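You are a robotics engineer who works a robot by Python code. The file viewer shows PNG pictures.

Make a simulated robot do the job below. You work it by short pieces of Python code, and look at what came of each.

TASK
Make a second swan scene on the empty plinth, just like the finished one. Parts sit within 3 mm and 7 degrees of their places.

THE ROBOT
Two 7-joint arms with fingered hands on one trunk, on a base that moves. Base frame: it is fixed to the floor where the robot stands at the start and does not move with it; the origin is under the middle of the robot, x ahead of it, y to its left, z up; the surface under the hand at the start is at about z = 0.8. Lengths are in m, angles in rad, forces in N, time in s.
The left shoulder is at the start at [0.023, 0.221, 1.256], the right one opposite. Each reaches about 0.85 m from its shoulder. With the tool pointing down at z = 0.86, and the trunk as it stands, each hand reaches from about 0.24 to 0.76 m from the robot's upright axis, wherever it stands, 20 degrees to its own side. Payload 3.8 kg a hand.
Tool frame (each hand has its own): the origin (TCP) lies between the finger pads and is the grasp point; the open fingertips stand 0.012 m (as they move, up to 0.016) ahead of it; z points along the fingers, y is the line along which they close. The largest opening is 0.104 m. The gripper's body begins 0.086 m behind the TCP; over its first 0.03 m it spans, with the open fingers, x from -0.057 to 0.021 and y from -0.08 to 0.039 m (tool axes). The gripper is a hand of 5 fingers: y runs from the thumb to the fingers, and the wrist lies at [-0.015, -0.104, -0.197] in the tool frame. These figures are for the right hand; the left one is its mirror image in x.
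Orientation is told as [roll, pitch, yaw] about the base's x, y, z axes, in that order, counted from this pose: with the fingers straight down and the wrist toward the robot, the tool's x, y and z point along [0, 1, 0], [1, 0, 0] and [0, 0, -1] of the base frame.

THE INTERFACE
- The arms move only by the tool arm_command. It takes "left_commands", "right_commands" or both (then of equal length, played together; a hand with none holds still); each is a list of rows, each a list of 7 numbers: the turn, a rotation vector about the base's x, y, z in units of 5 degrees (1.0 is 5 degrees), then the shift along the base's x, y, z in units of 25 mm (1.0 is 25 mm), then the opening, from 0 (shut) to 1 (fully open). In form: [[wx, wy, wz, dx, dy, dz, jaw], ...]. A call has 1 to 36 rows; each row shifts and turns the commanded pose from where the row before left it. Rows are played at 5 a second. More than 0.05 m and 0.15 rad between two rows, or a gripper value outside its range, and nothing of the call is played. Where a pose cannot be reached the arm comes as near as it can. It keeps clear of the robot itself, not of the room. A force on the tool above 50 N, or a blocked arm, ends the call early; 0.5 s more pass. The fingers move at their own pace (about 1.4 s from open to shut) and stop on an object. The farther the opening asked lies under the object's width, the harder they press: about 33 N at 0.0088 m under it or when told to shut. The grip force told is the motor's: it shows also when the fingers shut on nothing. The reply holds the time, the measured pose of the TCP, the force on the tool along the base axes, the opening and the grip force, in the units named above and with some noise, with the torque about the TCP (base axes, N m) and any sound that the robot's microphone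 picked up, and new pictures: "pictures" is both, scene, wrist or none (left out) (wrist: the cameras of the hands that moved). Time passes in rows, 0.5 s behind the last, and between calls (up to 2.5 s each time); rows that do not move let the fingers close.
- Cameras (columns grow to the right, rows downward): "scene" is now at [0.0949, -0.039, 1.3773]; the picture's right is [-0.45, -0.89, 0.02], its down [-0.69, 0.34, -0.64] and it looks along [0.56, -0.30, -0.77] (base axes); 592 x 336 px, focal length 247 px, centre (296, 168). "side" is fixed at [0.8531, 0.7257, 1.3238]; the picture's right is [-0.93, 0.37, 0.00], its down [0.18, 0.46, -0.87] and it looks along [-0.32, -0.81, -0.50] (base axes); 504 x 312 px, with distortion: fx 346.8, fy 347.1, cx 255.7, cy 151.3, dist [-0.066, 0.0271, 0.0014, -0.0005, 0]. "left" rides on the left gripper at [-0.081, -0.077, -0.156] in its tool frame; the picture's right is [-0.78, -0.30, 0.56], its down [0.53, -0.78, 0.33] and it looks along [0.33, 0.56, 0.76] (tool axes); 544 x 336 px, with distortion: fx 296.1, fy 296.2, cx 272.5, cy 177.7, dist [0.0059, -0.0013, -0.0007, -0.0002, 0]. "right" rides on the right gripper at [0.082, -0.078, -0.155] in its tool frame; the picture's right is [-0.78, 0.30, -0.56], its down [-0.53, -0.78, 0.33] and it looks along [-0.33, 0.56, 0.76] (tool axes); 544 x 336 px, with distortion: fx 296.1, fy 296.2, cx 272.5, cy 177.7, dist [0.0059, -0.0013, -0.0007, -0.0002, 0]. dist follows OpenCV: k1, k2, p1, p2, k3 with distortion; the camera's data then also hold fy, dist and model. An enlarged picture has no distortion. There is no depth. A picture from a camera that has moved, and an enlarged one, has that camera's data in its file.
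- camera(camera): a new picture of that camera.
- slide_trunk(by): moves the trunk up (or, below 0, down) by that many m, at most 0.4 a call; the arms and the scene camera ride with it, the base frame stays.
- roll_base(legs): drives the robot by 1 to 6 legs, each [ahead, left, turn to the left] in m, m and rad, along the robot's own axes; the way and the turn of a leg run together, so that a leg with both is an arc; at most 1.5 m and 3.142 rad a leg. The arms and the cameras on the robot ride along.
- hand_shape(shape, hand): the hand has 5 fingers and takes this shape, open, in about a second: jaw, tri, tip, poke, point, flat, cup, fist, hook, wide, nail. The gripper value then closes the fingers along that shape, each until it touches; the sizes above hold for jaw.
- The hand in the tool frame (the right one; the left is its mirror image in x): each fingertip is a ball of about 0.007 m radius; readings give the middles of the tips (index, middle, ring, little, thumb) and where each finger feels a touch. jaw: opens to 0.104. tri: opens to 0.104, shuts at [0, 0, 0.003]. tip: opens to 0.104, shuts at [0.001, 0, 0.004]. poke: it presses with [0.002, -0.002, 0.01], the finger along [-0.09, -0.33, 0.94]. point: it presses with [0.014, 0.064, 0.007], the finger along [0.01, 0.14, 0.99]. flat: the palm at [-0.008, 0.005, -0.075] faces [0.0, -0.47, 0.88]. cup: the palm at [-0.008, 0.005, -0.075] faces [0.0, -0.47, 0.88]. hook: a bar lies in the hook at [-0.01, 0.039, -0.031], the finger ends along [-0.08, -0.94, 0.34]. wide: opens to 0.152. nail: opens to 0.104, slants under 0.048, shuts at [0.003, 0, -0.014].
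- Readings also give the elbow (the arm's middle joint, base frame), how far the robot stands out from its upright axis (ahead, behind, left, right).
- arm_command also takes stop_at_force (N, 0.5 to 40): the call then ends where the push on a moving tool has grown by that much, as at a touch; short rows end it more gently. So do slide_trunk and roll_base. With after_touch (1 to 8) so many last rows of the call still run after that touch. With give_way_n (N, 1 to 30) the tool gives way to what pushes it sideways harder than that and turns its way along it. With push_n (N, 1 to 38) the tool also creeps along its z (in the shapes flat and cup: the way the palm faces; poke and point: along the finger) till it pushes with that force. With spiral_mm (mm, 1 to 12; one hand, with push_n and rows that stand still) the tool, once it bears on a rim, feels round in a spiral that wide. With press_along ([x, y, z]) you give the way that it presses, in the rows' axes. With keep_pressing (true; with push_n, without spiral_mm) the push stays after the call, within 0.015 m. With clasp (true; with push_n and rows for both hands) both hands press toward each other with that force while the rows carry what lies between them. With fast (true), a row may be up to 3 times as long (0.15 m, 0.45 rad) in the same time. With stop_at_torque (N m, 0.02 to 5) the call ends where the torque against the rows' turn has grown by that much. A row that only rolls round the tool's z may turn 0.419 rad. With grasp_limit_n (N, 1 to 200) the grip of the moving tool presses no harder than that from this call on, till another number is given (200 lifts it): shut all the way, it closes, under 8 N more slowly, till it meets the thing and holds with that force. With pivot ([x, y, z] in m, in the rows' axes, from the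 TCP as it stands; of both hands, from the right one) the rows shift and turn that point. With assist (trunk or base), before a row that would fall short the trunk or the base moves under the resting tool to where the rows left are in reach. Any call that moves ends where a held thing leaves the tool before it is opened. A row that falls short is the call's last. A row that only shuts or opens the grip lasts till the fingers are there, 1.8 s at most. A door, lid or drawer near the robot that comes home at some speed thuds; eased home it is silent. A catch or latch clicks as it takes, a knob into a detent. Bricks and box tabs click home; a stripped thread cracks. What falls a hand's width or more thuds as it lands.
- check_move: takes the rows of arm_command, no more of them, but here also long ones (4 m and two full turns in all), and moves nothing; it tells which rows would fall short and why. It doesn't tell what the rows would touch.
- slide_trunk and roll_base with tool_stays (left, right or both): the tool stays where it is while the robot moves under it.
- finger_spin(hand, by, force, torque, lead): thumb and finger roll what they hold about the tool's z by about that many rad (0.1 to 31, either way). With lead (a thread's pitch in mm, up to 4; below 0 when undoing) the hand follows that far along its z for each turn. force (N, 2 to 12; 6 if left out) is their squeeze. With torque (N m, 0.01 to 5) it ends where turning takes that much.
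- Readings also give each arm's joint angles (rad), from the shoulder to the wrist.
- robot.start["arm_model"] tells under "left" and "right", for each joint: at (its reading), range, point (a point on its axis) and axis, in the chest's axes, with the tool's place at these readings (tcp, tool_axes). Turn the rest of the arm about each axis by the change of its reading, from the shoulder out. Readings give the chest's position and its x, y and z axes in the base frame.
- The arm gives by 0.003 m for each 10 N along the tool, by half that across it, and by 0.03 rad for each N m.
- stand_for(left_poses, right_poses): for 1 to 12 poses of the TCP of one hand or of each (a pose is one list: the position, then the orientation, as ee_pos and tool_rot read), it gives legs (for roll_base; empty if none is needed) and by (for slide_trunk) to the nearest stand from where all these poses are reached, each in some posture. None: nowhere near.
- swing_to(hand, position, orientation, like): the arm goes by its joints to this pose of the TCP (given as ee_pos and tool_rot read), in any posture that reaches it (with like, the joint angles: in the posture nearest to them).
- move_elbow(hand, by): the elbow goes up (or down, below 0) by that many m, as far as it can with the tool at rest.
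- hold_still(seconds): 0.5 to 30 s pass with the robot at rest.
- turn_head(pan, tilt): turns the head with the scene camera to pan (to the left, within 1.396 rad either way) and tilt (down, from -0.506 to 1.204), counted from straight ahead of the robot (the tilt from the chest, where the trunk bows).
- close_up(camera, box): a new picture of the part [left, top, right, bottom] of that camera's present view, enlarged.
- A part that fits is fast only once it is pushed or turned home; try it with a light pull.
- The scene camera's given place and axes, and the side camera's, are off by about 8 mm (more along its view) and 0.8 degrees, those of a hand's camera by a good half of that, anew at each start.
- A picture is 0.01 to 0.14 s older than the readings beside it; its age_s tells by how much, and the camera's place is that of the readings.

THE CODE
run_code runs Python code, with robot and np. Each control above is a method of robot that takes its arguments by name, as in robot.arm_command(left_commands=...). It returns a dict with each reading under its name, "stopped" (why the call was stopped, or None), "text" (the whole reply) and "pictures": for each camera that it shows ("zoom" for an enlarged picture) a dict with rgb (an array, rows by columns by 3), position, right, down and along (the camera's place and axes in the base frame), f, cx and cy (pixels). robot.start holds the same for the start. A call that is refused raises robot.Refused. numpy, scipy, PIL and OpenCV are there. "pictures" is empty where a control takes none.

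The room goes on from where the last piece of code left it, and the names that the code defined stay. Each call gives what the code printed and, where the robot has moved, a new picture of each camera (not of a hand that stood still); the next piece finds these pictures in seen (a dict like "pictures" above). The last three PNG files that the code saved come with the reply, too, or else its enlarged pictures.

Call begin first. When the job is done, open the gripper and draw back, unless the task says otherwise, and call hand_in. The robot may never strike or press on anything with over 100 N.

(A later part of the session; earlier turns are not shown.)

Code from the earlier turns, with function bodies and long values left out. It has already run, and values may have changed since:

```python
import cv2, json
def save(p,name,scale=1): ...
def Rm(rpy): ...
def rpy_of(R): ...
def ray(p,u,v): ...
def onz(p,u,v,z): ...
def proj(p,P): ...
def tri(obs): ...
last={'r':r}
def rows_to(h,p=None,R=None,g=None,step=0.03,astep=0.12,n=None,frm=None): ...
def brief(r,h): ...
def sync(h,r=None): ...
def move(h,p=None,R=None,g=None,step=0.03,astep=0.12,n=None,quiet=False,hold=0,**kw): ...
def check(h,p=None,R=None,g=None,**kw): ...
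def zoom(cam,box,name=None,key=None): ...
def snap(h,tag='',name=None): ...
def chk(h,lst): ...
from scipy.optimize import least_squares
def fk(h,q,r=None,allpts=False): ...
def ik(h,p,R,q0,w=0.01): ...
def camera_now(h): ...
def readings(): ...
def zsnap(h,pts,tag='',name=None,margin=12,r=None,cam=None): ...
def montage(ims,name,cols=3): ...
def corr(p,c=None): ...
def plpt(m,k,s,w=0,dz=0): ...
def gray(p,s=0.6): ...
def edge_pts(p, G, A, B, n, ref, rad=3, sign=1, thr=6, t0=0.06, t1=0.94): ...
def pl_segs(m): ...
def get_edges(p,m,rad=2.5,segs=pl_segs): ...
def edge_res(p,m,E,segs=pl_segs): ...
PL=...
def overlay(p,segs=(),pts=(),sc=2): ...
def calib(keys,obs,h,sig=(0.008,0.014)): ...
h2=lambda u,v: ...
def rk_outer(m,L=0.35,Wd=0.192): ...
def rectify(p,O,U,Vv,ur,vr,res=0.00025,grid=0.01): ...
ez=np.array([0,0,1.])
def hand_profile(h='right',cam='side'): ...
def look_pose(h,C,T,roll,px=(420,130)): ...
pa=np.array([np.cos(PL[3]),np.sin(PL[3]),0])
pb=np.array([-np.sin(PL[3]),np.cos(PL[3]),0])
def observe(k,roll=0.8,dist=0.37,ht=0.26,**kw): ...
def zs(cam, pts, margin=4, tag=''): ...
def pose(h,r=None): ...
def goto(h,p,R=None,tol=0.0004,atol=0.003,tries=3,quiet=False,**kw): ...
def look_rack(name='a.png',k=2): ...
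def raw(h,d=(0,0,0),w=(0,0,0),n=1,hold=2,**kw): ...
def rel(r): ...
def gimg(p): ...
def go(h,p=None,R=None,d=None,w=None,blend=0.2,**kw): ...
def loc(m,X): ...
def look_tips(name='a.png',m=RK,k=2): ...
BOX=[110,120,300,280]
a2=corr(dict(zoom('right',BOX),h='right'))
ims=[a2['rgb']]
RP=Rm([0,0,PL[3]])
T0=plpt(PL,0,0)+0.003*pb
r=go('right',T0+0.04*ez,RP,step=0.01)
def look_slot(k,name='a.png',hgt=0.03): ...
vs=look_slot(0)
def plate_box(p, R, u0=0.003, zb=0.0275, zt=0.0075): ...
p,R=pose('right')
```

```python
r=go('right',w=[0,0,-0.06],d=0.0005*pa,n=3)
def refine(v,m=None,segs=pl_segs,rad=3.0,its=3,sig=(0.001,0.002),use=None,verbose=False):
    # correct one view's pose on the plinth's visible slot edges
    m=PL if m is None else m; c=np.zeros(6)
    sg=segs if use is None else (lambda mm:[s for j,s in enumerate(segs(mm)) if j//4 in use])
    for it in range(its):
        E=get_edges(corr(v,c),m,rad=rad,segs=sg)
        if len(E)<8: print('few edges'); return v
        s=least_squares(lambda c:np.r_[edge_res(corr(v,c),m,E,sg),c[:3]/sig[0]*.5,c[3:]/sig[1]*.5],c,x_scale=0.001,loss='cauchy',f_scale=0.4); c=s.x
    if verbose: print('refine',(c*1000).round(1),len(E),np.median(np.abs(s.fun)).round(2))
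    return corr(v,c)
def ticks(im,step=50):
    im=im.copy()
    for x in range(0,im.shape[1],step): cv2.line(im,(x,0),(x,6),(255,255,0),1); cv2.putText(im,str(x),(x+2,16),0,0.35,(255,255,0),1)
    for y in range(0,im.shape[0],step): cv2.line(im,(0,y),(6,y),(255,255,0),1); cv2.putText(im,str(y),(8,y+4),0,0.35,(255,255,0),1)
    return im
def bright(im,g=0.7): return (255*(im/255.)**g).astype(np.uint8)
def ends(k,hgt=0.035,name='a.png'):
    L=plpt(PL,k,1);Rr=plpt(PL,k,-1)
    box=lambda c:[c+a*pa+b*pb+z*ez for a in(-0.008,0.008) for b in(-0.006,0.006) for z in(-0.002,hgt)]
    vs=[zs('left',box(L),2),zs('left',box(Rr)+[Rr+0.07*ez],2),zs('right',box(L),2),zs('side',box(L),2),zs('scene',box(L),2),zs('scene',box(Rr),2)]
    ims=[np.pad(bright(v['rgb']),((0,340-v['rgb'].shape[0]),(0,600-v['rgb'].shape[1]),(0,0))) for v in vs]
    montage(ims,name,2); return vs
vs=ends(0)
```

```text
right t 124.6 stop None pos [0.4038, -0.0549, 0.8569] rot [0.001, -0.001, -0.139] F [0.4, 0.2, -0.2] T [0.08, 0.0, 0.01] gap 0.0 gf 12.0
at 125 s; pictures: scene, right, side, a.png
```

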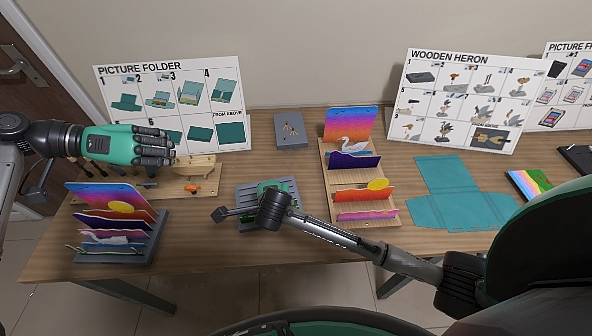

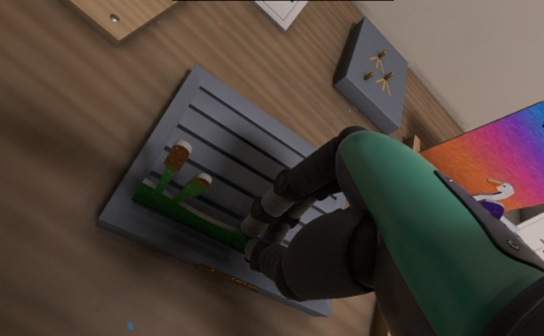

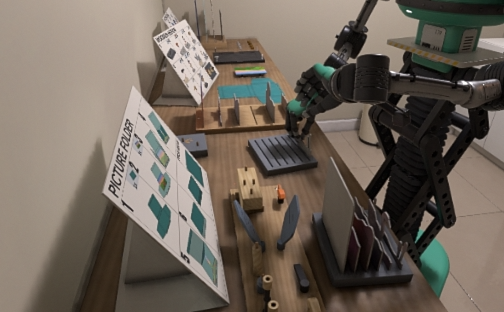

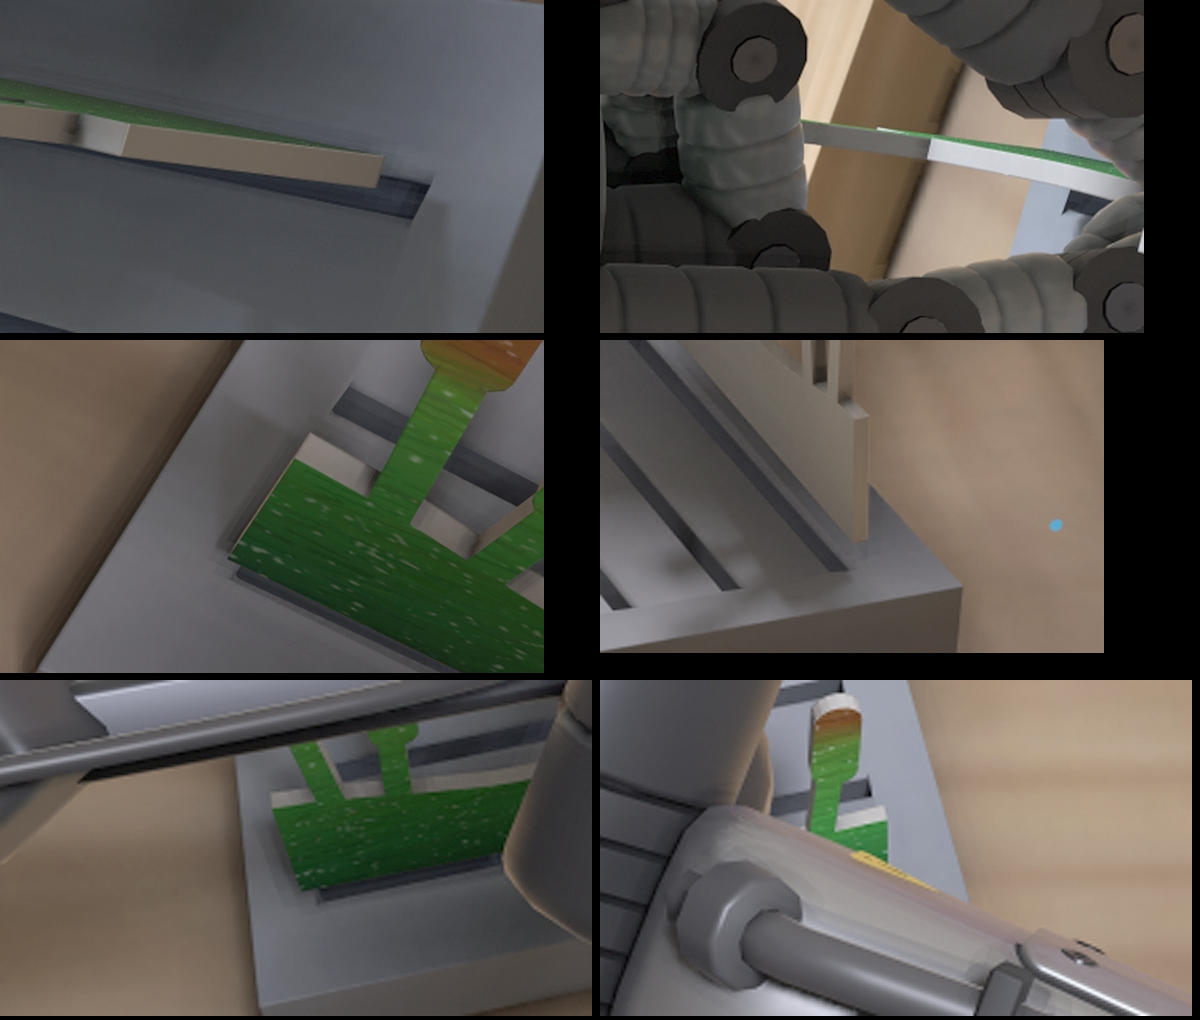

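```python
def sl(k,X): return (loc(PL,X)-[(k-2.5)*PL[4],0,0])*1000
def T3(k,vs,picks):
    X,e=tri([(vs[i],u,v) for i,u,v in picks]); return sl(k,X).round(1),(np.array(e)*1000).round(1)
print('near bottom front',T3(0,vs,[(0,382,156),(2,230,218),(3,268,200),(4,301,211)]))
print('near bottom back',T3(0,vs,[(0,377,187),(3,252,201)]))
print('near top front',T3(0,vs,[(0,130,124),(2,297,118),(3,268,77),(4,274,126)]))
print('far top front',T3(0,vs,[(1,279,128),(5,287,140)]))
def onb(k,v,u,w,b):
    o,d=ray(v,u,w); t=(b-loc(PL,o)[1])/(d@pb); return sl(k,o+t*d).round(2)
print(onb(0,vs[0],382,156,0.083),onb(0,vs[0],377,187,0.083),onb(0,vs[0],130,124,0.083),onb(0,vs[0],121,154,0.083),onb(0,vs[1],279,128,-0.077))
print('slot end',onb(0,vs[0],430,185,0.081),onb(0,vs[0],415,217,0.081),onb(0,vs[1],469,187,-0.081),onb(0,vs[1],461,215,-0.081))
```

```text
near bottom front (array([-3. , 82.8,  7.2]), array([0.5, 1.2, 1.5, 0.3]))
near bottom back (array([ 0.3, 86. ,  9.1]), array([0.2, 0.2]))
near top front (array([-0.8, 82.6, 33.9]), array([0.6, 1. , 1.5, 0.7]))
far top front (array([ -3.3, -78. ,  33.4]), array([0.1, 0.1]))
[-2.66 83.    6.88] [ 0.17 83.    6.23] [-0.73 83.   33.4 ] [ 2.05 83.   33.26] [ -3.3  -77.    33.85]
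slot end [-1.05 81.   -0.91] [ 2.09 81.   -0.59] [ -0.81 -81.    -0.05] [  3.36 -81.    -0.12]
at 125 s; pictures: none, as the robot has not moved
```

```python
r=go('right',w=-0.07*pb+0.0155*ez,d=0.0006*pa-0.0025*pb-0.003*ez,n=4,hold=3)
vs=ends(0)
```

```text
right t 126.1 stop None pos [0.4057, -0.0585, 0.8537] rot [0.005, -0.064, -0.119] F [-0.3, -0.3, 0.3] T [0.01, 0.05, -0.02] gap 0.0 gf 12.0
at 126 s; pictures: scene, right, side, a.png
```

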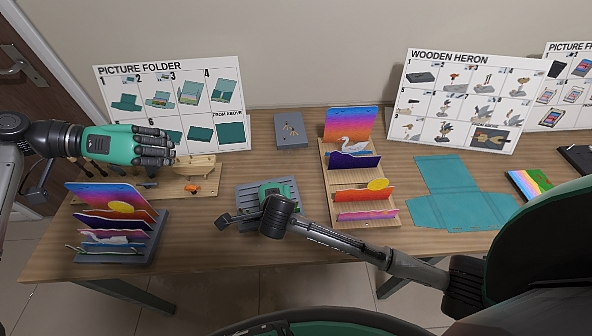

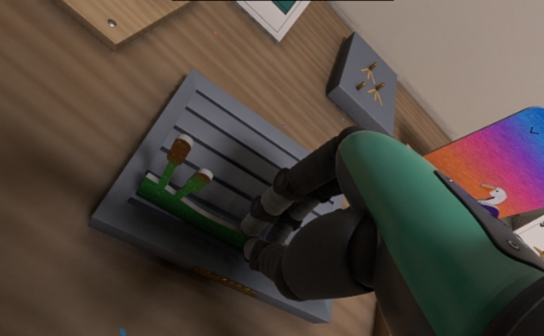

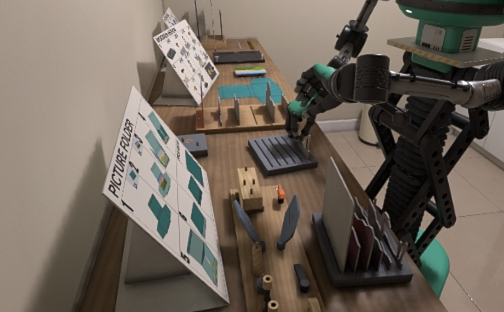

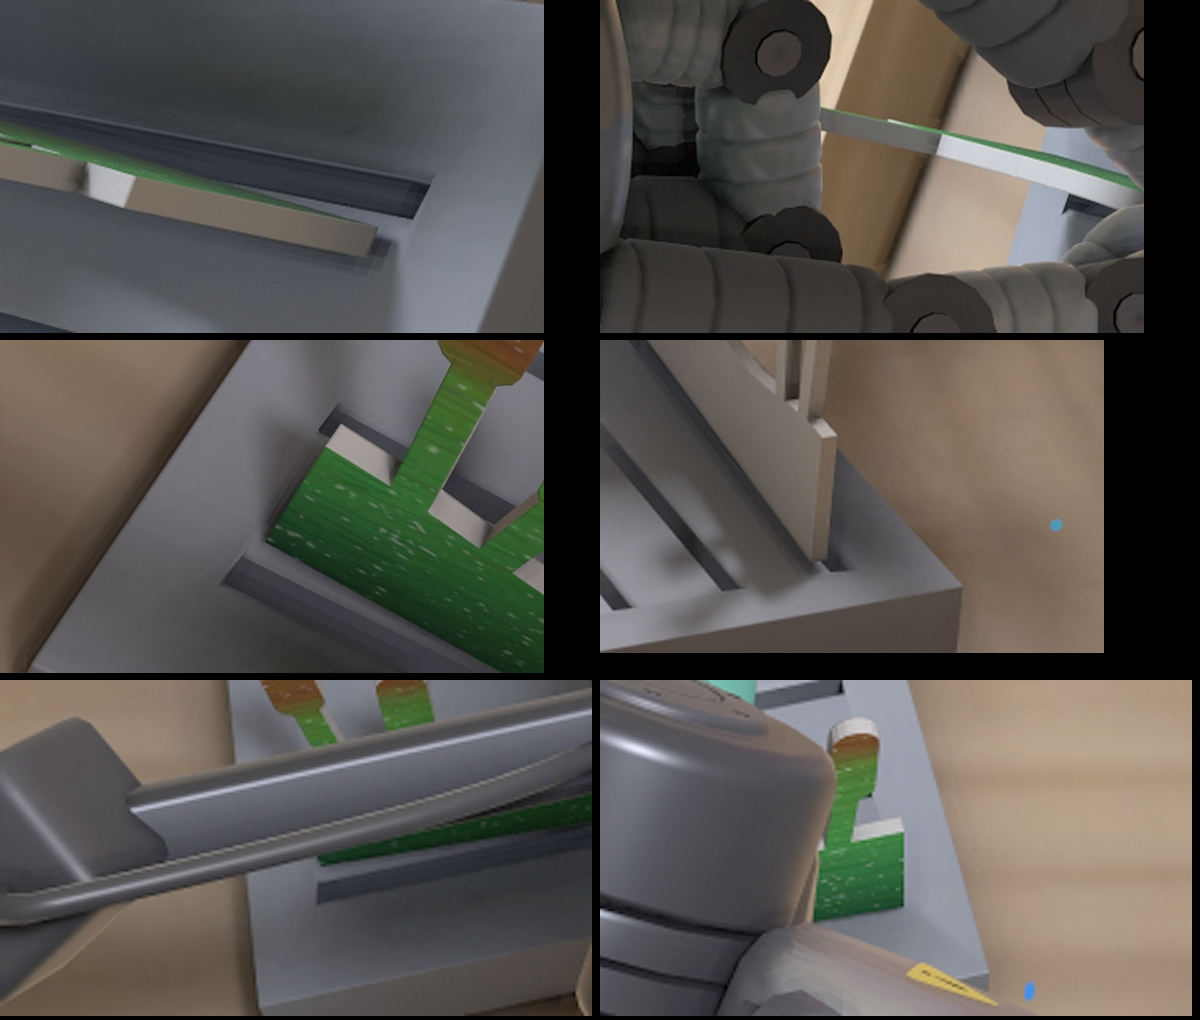

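```python
print(last['r']['right_fingertips'])
print('near bottom front',T3(0,vs,[(0,377,226),(2,267,201),(3,226,219),(4,319,186)]))
print('near top front',T3(0,vs,[(0,136,177),(2,327,105),(3,236,94)]))
print('far top front',T3(0,vs,[(1,290,120),(5,304,151)]))
print(onb(0,vs[0],377,226,0.08),onb(0,vs[0],366,257,0.08),onb(0,vs[0],136,177,0.08),onb(0,vs[0],126,207,0.08),onb(0,vs[1],290,120,-0.08))
ims=[]
for i in range(4):
    r=robot.hold_still(seconds=1.5); last['r']=r; print(np.array(r['right_fingertips'])[[0,1,4]].ravel(),r['right_grip_force'])
    ims.append(bright(zoom('right',[110,150,200,215])['rgb']))
montage(ims,'a.png',2)
```

```text
[[0.0093, 0.0046, 0.0042], [-0.0095, 0.0047, 0.0033], [-0.0247, -0.0046, -0.0655], [-0.0371, -0.0059, -0.0709], [0.0008, -0.008, 0.0032]]
near bottom front (array([ 3.3, 80. ,  2.5]), array([0.4, 0.5, 1. , 0.5]))
near top front (array([ 3.3, 80.4, 29.4]), array([0.6, 0.5, 0.7]))
far top front (array([ -4.6, -80.6,  30.8]), array([0.2, 0.2]))
[ 3.6 80.   2.1] [ 6.6  80.    2.05] [ 3.76 80.   28.58] [ 6.61 80.   28.53] [ -4.79 -80.    31.  ]
[ 0.0093  0.0046  0.0042 -0.0099  0.0065  0.0039 -0.0006 -0.0069  0.0023] 11.7
[ 0.0093  0.0046  0.0042 -0.0099  0.0065  0.0039 -0.0006 -0.0069  0.0023] 11.8
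[ 0.0093  0.0046  0.0042 -0.0099  0.0065  0.0039 -0.0006 -0.0069  0.0023] 11.9
[ 0.0093  0.0046  0.0042 -0.0102  0.0056  0.0032 -0.0006 -0.0069  0.0023] 12.0
at 132 s; pictures: scene, side, a.png
```

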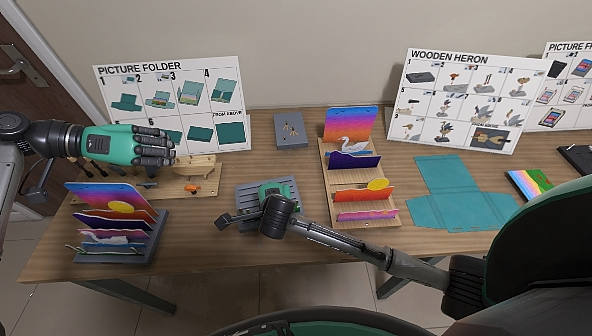

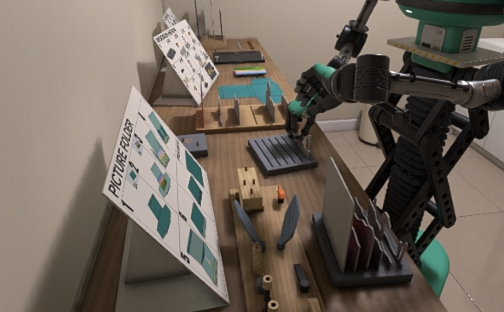

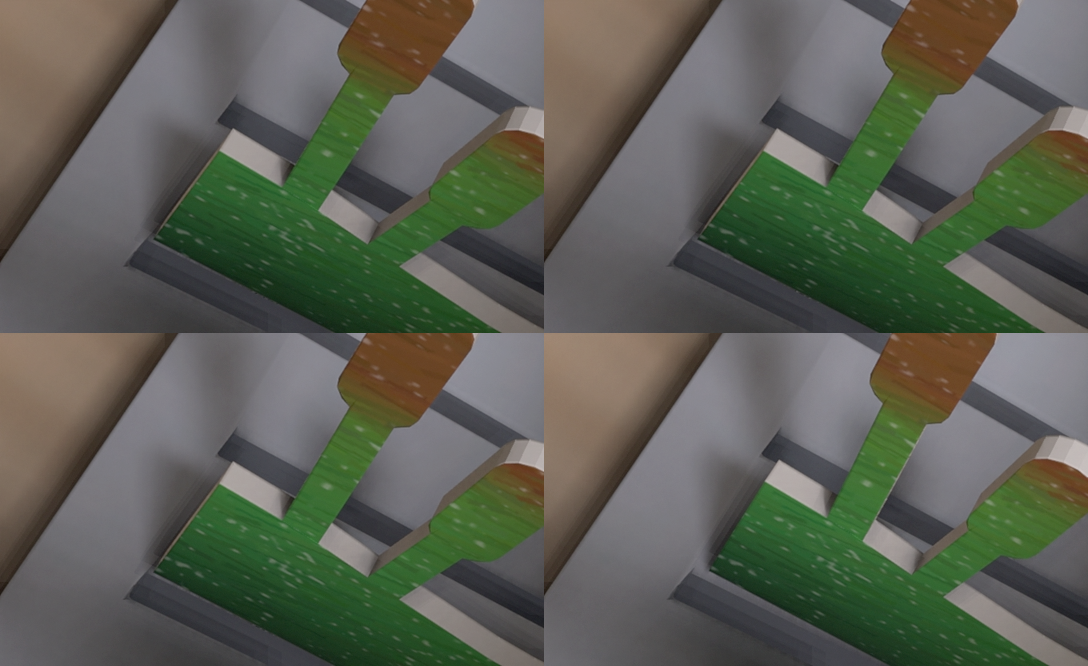

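```python
def endview(k,b=0.08,zmax=0.045,v=None):
    O=plpt(PL,k,0)+b*pb
    if v is None: v=zs('left',[O+a*pa+z*ez for a in(-0.012,0.012) for z in(-0.004,zmax)],2)
    res=0.0001; im=rectify(v,O,-pa,ez,(-0.012,0.012),(-0.004,zmax),res=res,grid=None)
    f=cv2.GaussianBlur(im.astype(np.float32),(0,0),1.0); rb=(f[...,0]-f[...,2])/(f.sum(2)+1)*3; gr=(f[...,1]-f[...,0])/(f.sum(2)+1)*3
    mask=(rb>0.05)&(rb<0.4)&(gr<0.0)&(gr>-0.2)
    out=[]
    for y in range(5,im.shape[0]-5,5):
        m=np.r_[0,mask[y].astype(int),0]; st=np.where(np.diff(m)==1)[0]; en=np.where(np.diff(m)==-1)[0]
        for s_,e_ in zip(st,en):
            if 24<=e_-s_<=36: out.append(((zmax-y*res)*1000,-((s_+e_-1)/2*res-0.012)*1000))
    out=np.array(out); est=None
    if len(out)>8:
        zb=out[:,0].min(); sel=out[out[:,0]<zb+22]
        s=least_squares(lambda x:x[0]+x[1]*(sel[:,0]-zb)-sel[:,1],[np.median(sel[:,1]),0],loss='cauchy',f_scale=0.15)
        est=dict(zb=round(zb-0.25,1),a=round(s.x[0],2),lean=round(np.degrees(s.x[1]),1),n=len(sel))
    o=bright(im).copy()
    for a in(-0.0019,0.0019): x=int(round((0.012-a)/res)); cv2.line(o,(x,im.shape[0]-60),(x,im.shape[0]),(255,0,0),1)
    for z in np.arange(0,zmax,0.005): y=int(round((zmax-z)/res)); cv2.line(o,(0,y),(12 if z else 240,y),(255,255,0),1)
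    return est,o
r=go('right',w=0.05*ez-0.02*pa,d=-0.0005*pa+0.0015*ez,n=3,hold=3)
ims=[]
for i in range(5):
    e,o=endview(0); print(e); ims.append(o); robot.hold_still(seconds=0.5)
montage(ims,'a.png',5)
```

```text
right t 133.6 stop None pos [0.4039, -0.0589, 0.8554] rot [-0.015, -0.068, -0.074] F [0.6, -1.0, 0.1] T [-0.01, -0.02, -0.01] gap 0.0 gf 11.6
{'zb': np.float64(3.7), 'a': np.float64(-0.63), 'lean': np.float64(0.2), 'n': 44}
{'zb': np.float64(4.7), 'a': np.float64(-2.57), 'lean': np.float64(1.4), 'n': 28}
{'zb': np.float64(4.7), 'a': np.float64(-2.6), 'lean': np.float64(1.6), 'n': 29}
{'zb': np.float64(4.7), 'a': np.float64(-2.56), 'lean': np.float64(1.3), 'n': 28}
{'zb': np.float64(4.7), 'a': np.float64(-2.59), 'lean': np.float64(1.7), 'n': 30}
at 136 s; pictures: scene, side, a.png
```

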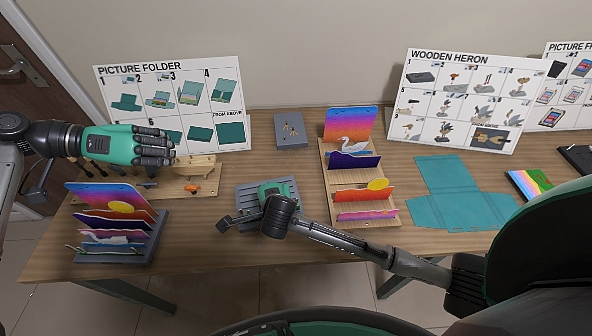

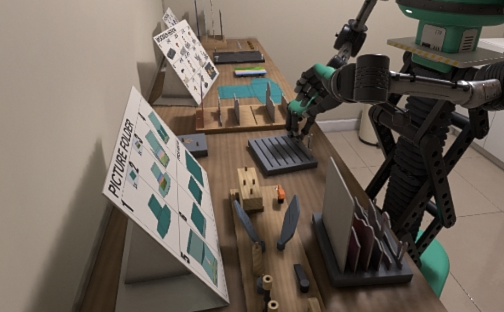

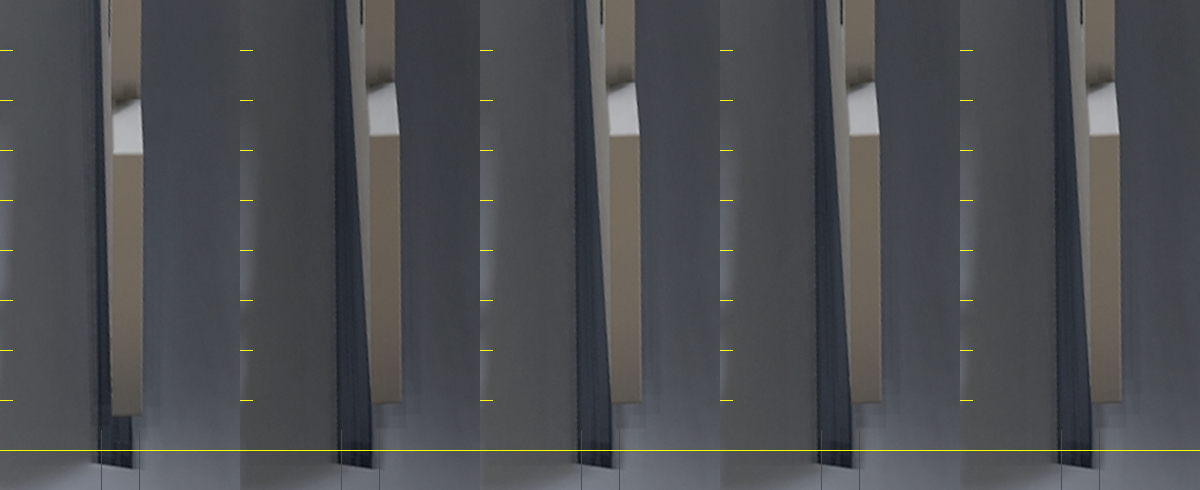

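```python
def farview(k,b=-0.08,zmax=0.075):
    O=plpt(PL,k,0)+b*pb
    v=zs('left',[O+a*pa+z*ez for a in(-0.012,0.012) for z in(-0.004,zmax)],2)
    res=0.0002; im=rectify(v,O,-pa,ez,(-0.024,0.024),(-0.004,zmax),res=res,grid=None); o=bright(im).copy()
    for a in(-0.0019,0.0019): x=int(round((0.024-a)/res)); cv2.line(o,(x,0),(x,im.shape[0]),(255,0,0),1)
    for z in np.arange(0,zmax,0.005): y=int(round((zmax-z)/res)); cv2.line(o,(0,y),(12 if z else 240,y),(255,255,0),1)
    return o
r=go('right',w=-0.03*pa,d=0.0003*ez,n=2,hold=2,blend=0)
ims=[]
for i in range(6):
    e,o=endview(0); print(e); ims.append(o)
    if e is None: break
    if abs(e['a']-0.3)<0.7:
        r=go('right',d=-(e['zb']+2.5)*1e-3*ez,step=0.0015,stop_at_force=2.0,blend=0)
        e,o=endview(0); print('dipped',e); ims.append(o); break
    r=go('right',w=(e['a']-0.3)/80*ez,n=1,hold=1,blend=0)
ims.append(farview(0))
montage(ims,'a.png',len(ims))
```

```text
right t 137.0 stop None pos [0.403, -0.06, 0.8575] rot [-0.043, -0.069, -0.073] F [-0.5, 0.0, -0.2] T [-0.04, 0.03, -0.03] gap 0.0 gf 12.0
{'zb': np.float64(4.2), 'a': np.float64(-3.23), 'lean': np.float64(1.2), 'n': 30}
right t 137.7 stop None pos [0.4043, -0.0592, 0.8558] rot [-0.043, -0.071, -0.111] F [0.9, 0.4, -1.0] T [-0.01, 0.03, -0.01] gap 0.0 gf 12.6
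{'zb': np.float64(3.7), 'a': np.float64(0.19), 'lean': np.float64(0.4), 'n': 44}
right t 139.3 stop None pos [0.4045, -0.0591, 0.8502] rot [-0.043, -0.071, -0.111] F [0.5, -0.5, -0.6] T [-0.01, -0.01, 0.06] gap 0.0 gf 12.1
dipped {'zb': np.float64(2.7), 'a': np.float64(-0.01), 'lean': np.float64(-0.7), 'n': 40}
at 139 s; pictures: scene, right, side, a.png
```

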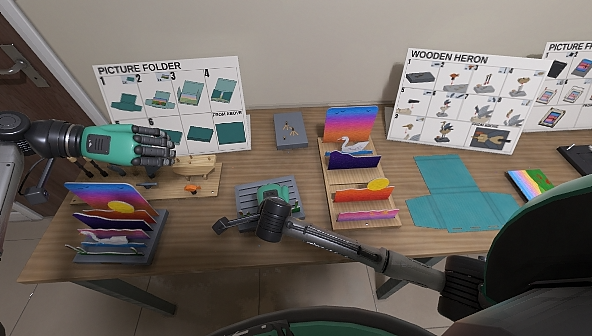

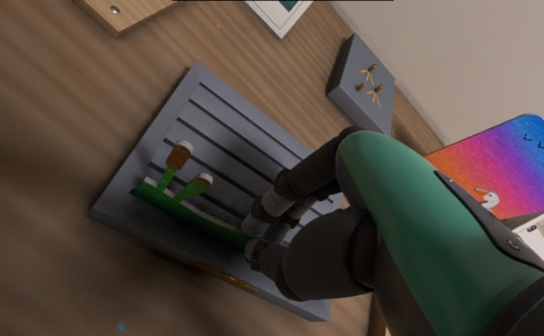

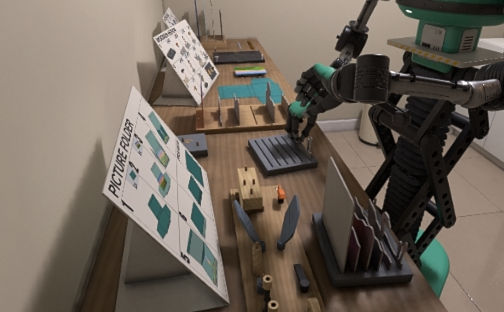

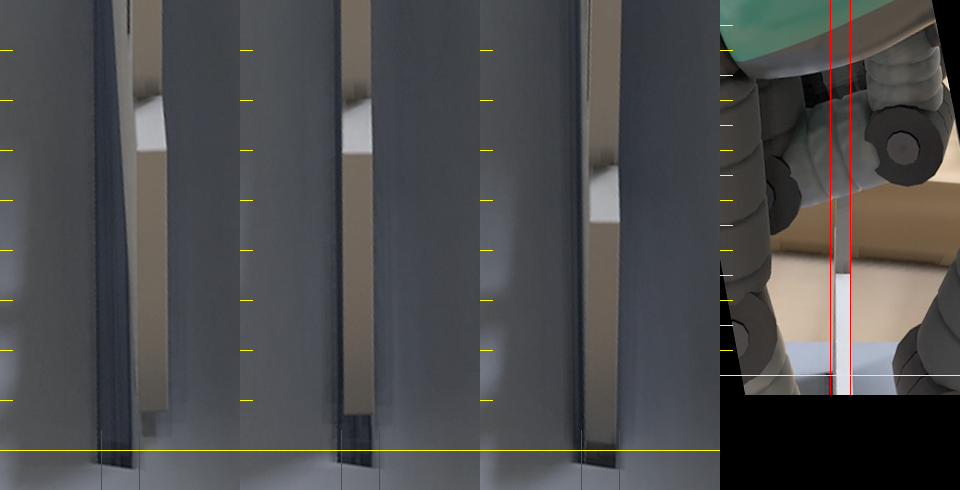

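```python
r=go('right',w=0.025*pa,d=-0.002*ez,n=3,stop_at_force=2.0,blend=0)
vs=ends(0,0.03)
```

```text
right t 140.5 stop None pos [0.4044, -0.0582, 0.849] rot [-0.024, -0.069, -0.112] F [0.4, 0.0, -0.7] T [-0.01, 0.01, 0.02] gap 0.0 gf 11.5
at 141 s; pictures: scene, side, a.png
```

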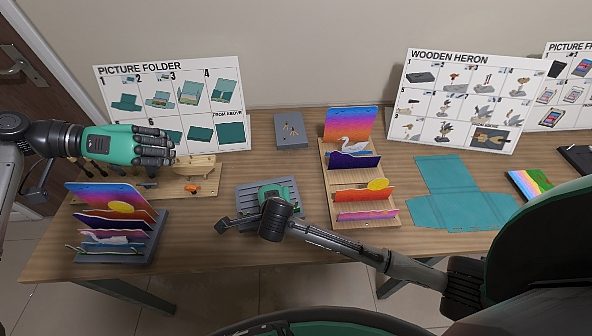

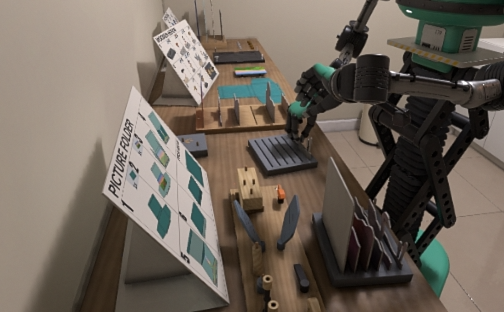

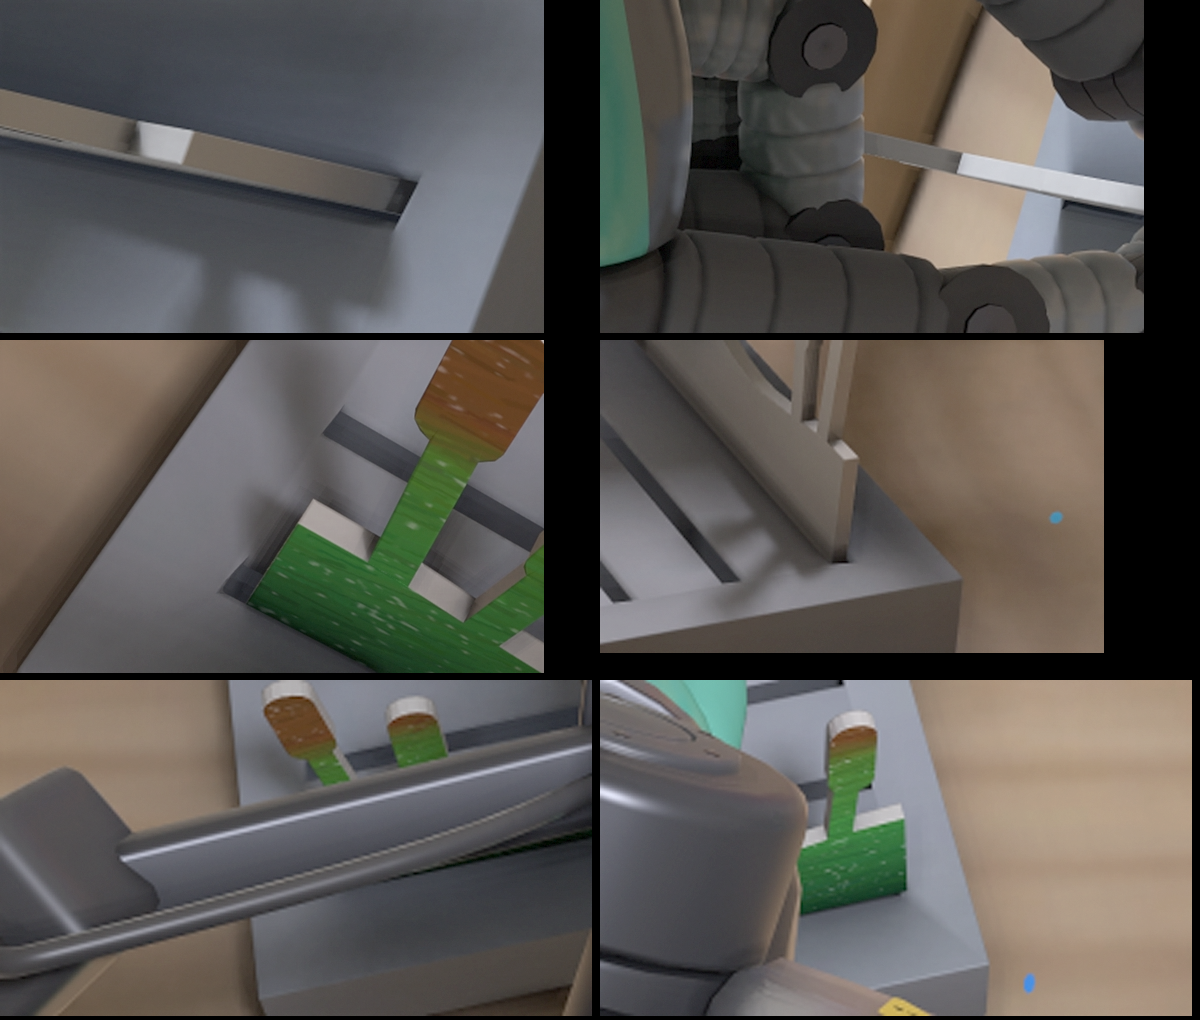

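```python
r=go('right',w=0.02*pa,d=-0.002*ez+0.0005*pb,n=3,stop_at_force=2.0,blend=0)
if not r['stopped']:
    r=go('right',d=-0.006*ez,step=0.001,stop_at_force=2.0,blend=0)
print(r.get('right_touch'))
vs=ends(0,0.03)
```

```text
right t 141.7 stop None pos [0.4035, -0.058, 0.8453] rot [-0.006, -0.066, -0.11] F [-0.3, 0.2, 0.6] T [-0.02, -0.01, -0.02] gap 0.0 gf 12.1
right t 143.0 stop stopped in row 4 (right hand): the force on the tool changed by as much as was asked; the commanded pose now lies on the row's line, as far along as the tool got pos [0.404, -0.0586, 0.8441] rot [-0.006, -0.066, -0.11] F [0.7, 0.0, 0.5] T [-0.02, -0.01, 0.01] gap 0.0 gf 11.9
[[0.008, 0.0005, 0.0036], [-0.0079, 0.0018, 0.0033], None, None, [0.0, -0.0017, 0.0029]]
at 143 s; pictures: scene, right, side, a.png
```

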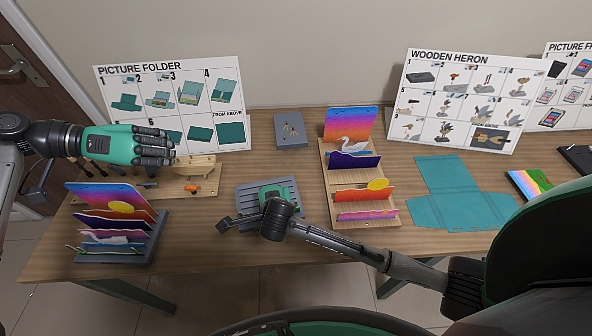

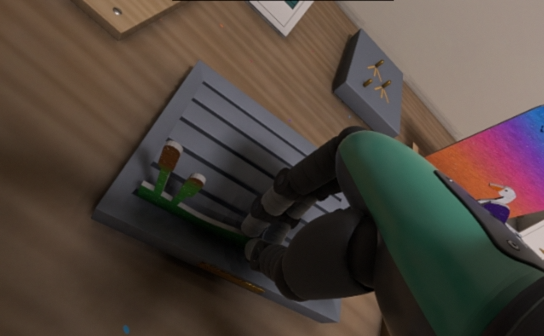

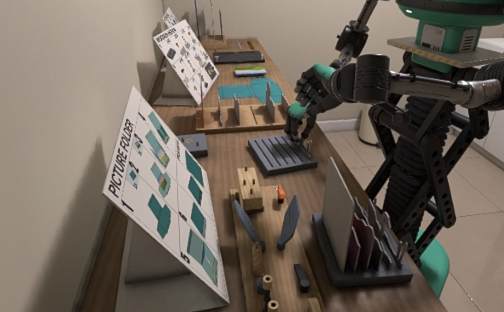

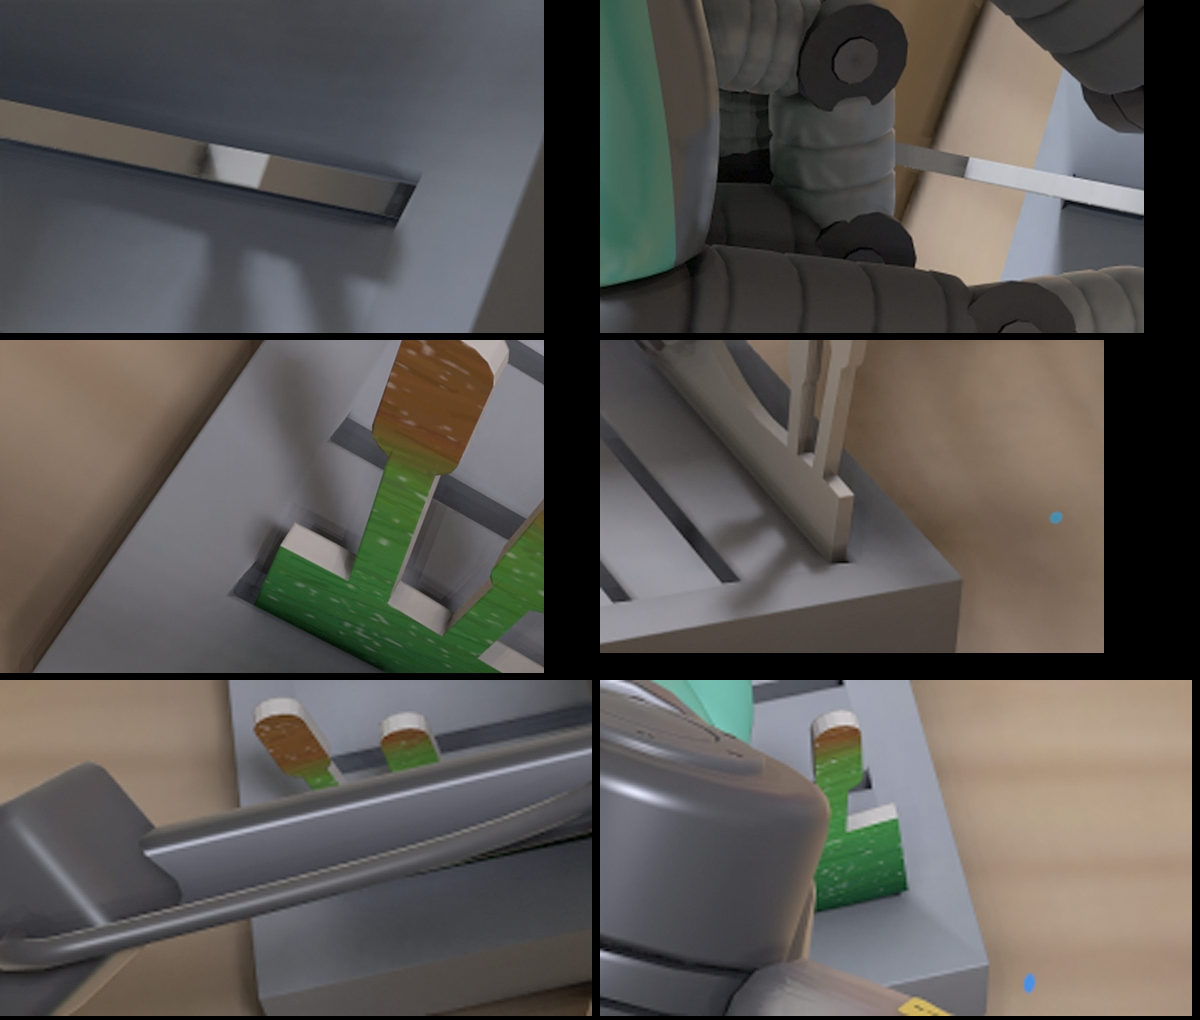

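```python
r=go('right',d=0.002*pb+0.0003*ez,step=0.0005,stop_at_force=2.0,blend=0)
vs=ends(0,0.03)
```

```text
right t 144.6 stop None pos [0.4053, -0.0565, 0.8456] rot [-0.004, -0.066, -0.11] F [1.2, -1.5, 0.5] T [-0.01, -0.02, -0.02] gap 0.0 gf 12.7
at 145 s; pictures: scene, side, a.png
```

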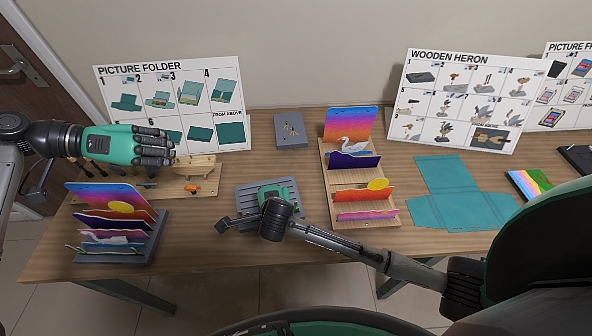

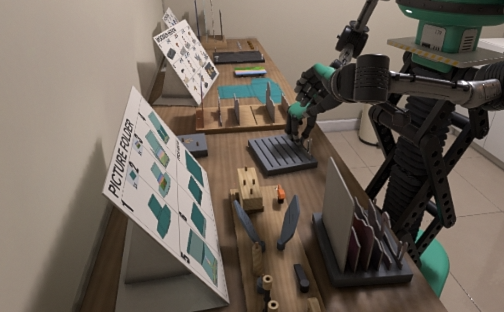

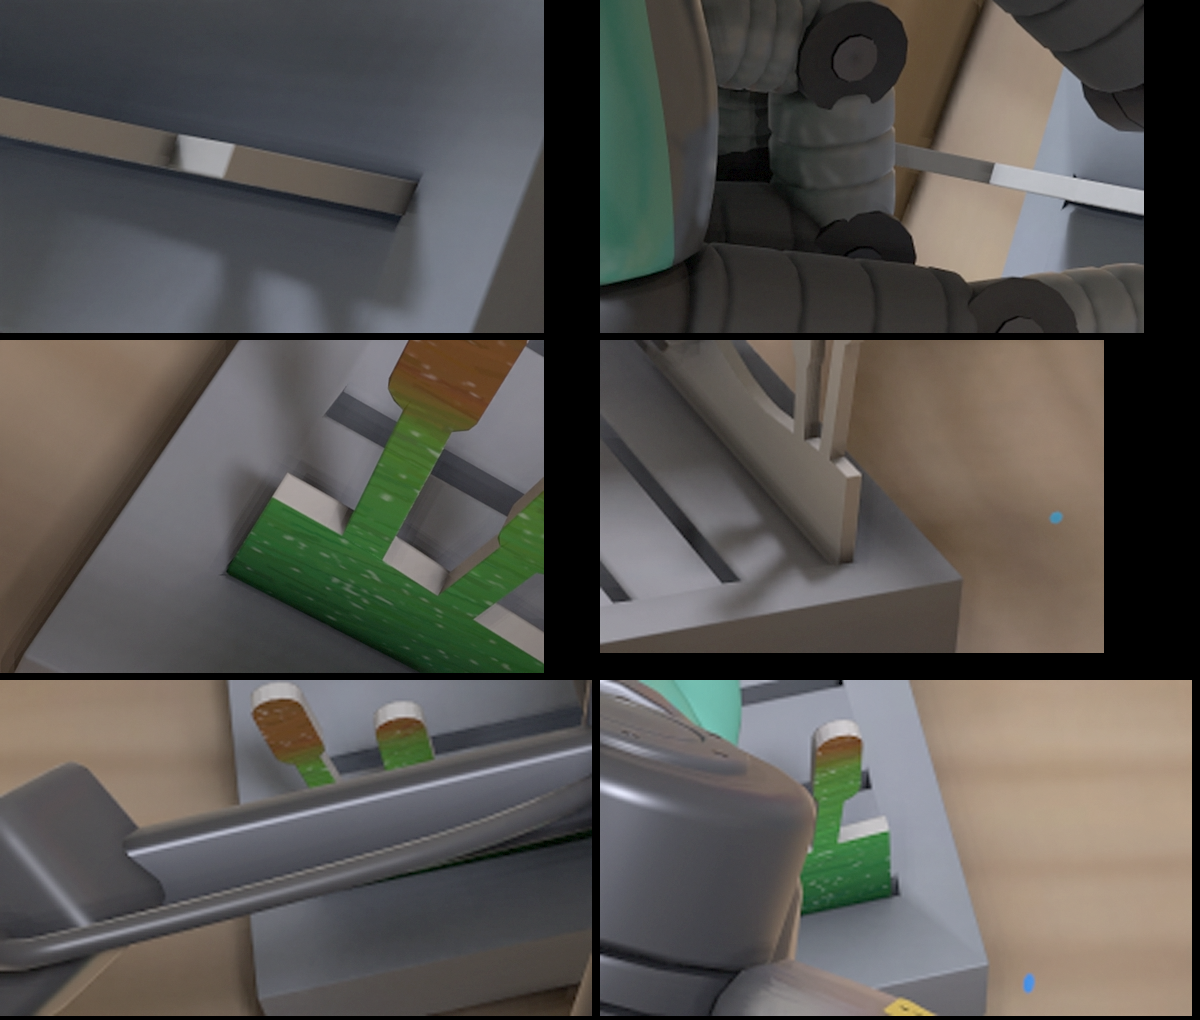

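```python
r=go('right',d=-0.0012*pb-0.002*ez,step=0.0008,stop_at_force=2.5,blend=0)
if not r['stopped']: r=go('right',d=-0.011*ez,step=0.001,stop_at_force=2.5,blend=0)
print(r.get('right_touch'),loc(PL,r['right_ee_pos']))
vs=ends(0,0.03)
```

```text
right t 145.9 stop None pos [0.4049, -0.0578, 0.8444] rot [-0.004, -0.066, -0.11] F [0.0, 0.1, 1.0] T [0.0, 0.0, 0.06] gap 0.0 gf 12.4
right t 148.1 stop stopped in row 8 (right hand): the force on the tool changed by as much as was asked; the commanded pose now lies on the row's line, as far along as the tool got pos [0.4036, -0.0568, 0.8374] rot [-0.004, -0.066, -0.11] F [0.5, -0.4, 1.9] T [0.02, -0.02, 0.04] gap 0.0 gf 11.8
[[0.0078, 0.0011, 0.0041], [-0.0082, 0.001, 0.003], None, None, [0.0017, -0.0021, 0.0033]] [-0.0559  0.0022  0.0193]
at 148 s; pictures: scene, right, side, a.png
```

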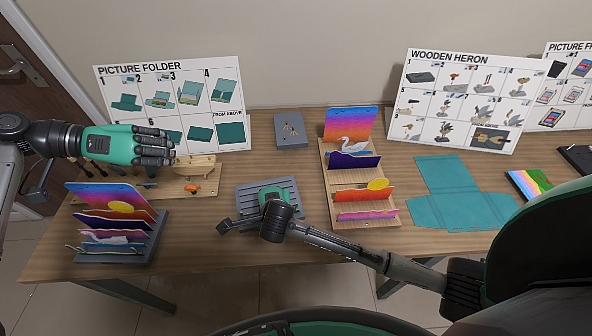

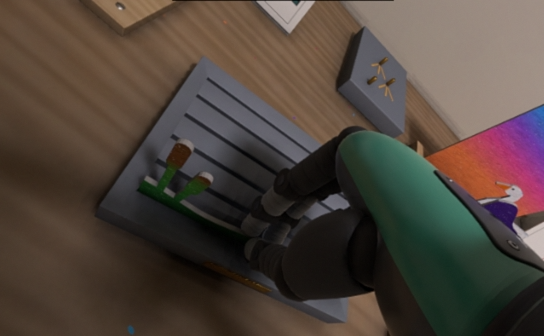

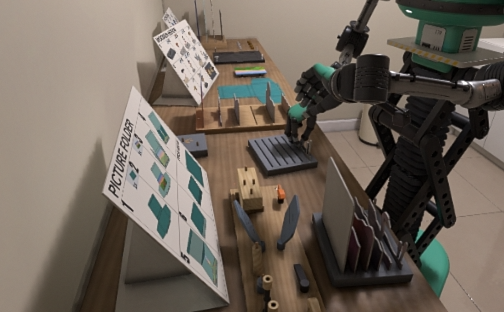

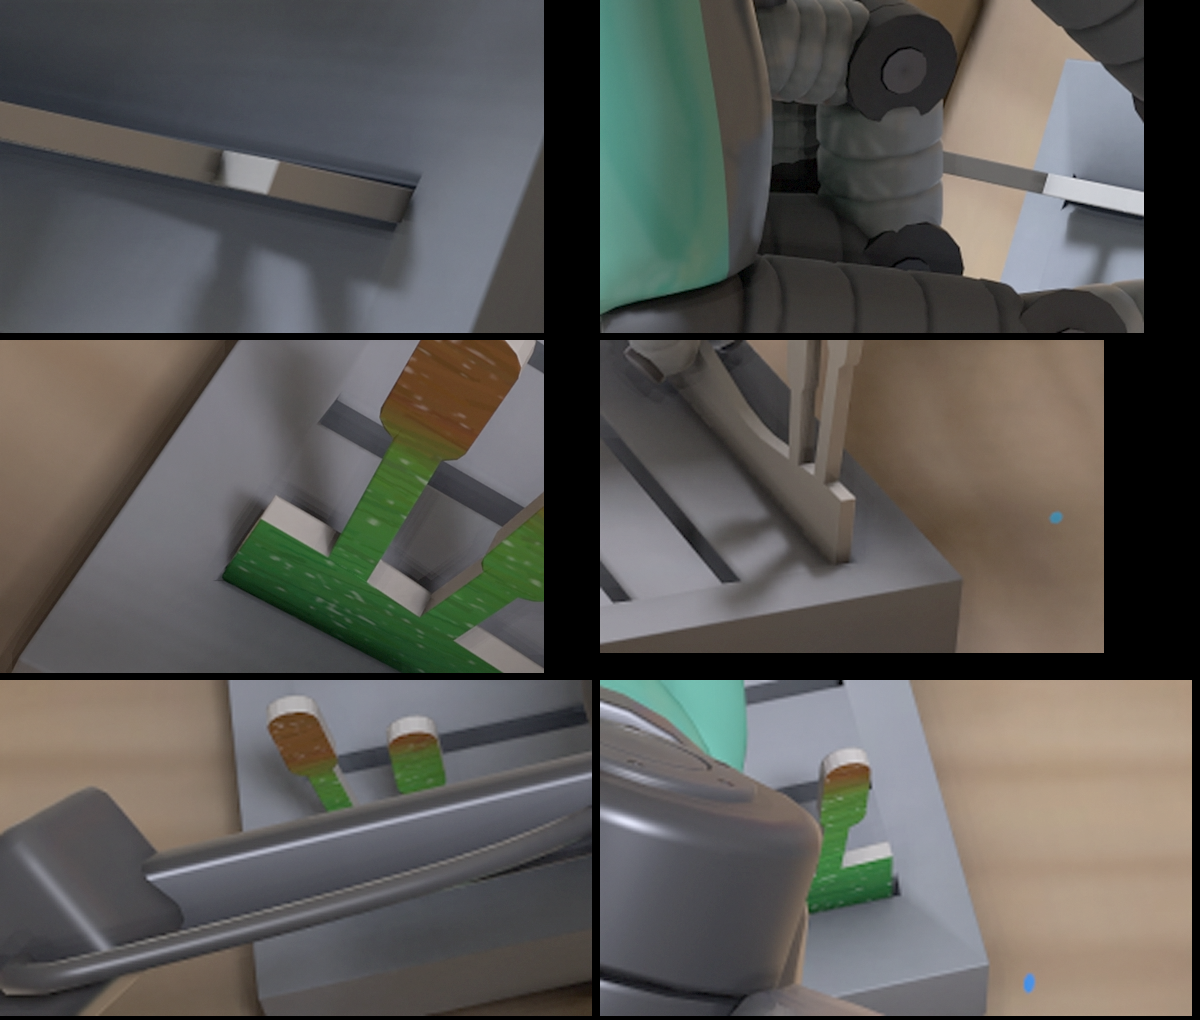

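```python
r=go('right',d=0.0015*ez-0.0006*pb,n=2,blend=0)
r=go('right',d=-0.0006*pb,n=1,blend=0)
r=go('right',d=-0.006*ez,step=0.0007,stop_at_force=4,blend=0)
print(r.get('right_touch'),loc(PL,r['right_ee_pos']))
vs=ends(0,0.03)
```

```text
right t 149.0 stop None pos [0.4044, -0.057, 0.8374] rot [-0.004, -0.066, -0.11] F [-0.6, 0.5, 1.1] T [-0.03, 0.03, 0.03] gap 0.0 gf 12.4
right t 149.7 stop None pos [0.4029, -0.0593, 0.8382] rot [-0.004, -0.066, -0.11] F [0.8, -0.5, -0.6] T [0.0, -0.03, 0.01] gap 0.0 gf 12.0
right t 151.5 stop stopped in row 6 (right hand): the force on the tool changed by as much as was asked; the commanded pose now lies on the row's line, as far along as the tool got pos [0.4043, -0.059, 0.8374] rot [-0.004, -0.066, -0.11] F [-0.1, 0.1, 1.9] T [0.02, 0.01, 0.0] gap 0.0 gf 12.2
[[0.0098, -0.0002, 0.0035], [-0.0094, 0.0006, 0.0031], None, None, [0.0014, -0.0017, 0.0029]] [-0.0551  0.0001  0.0193]
at 151 s; pictures: scene, side, a.png
```

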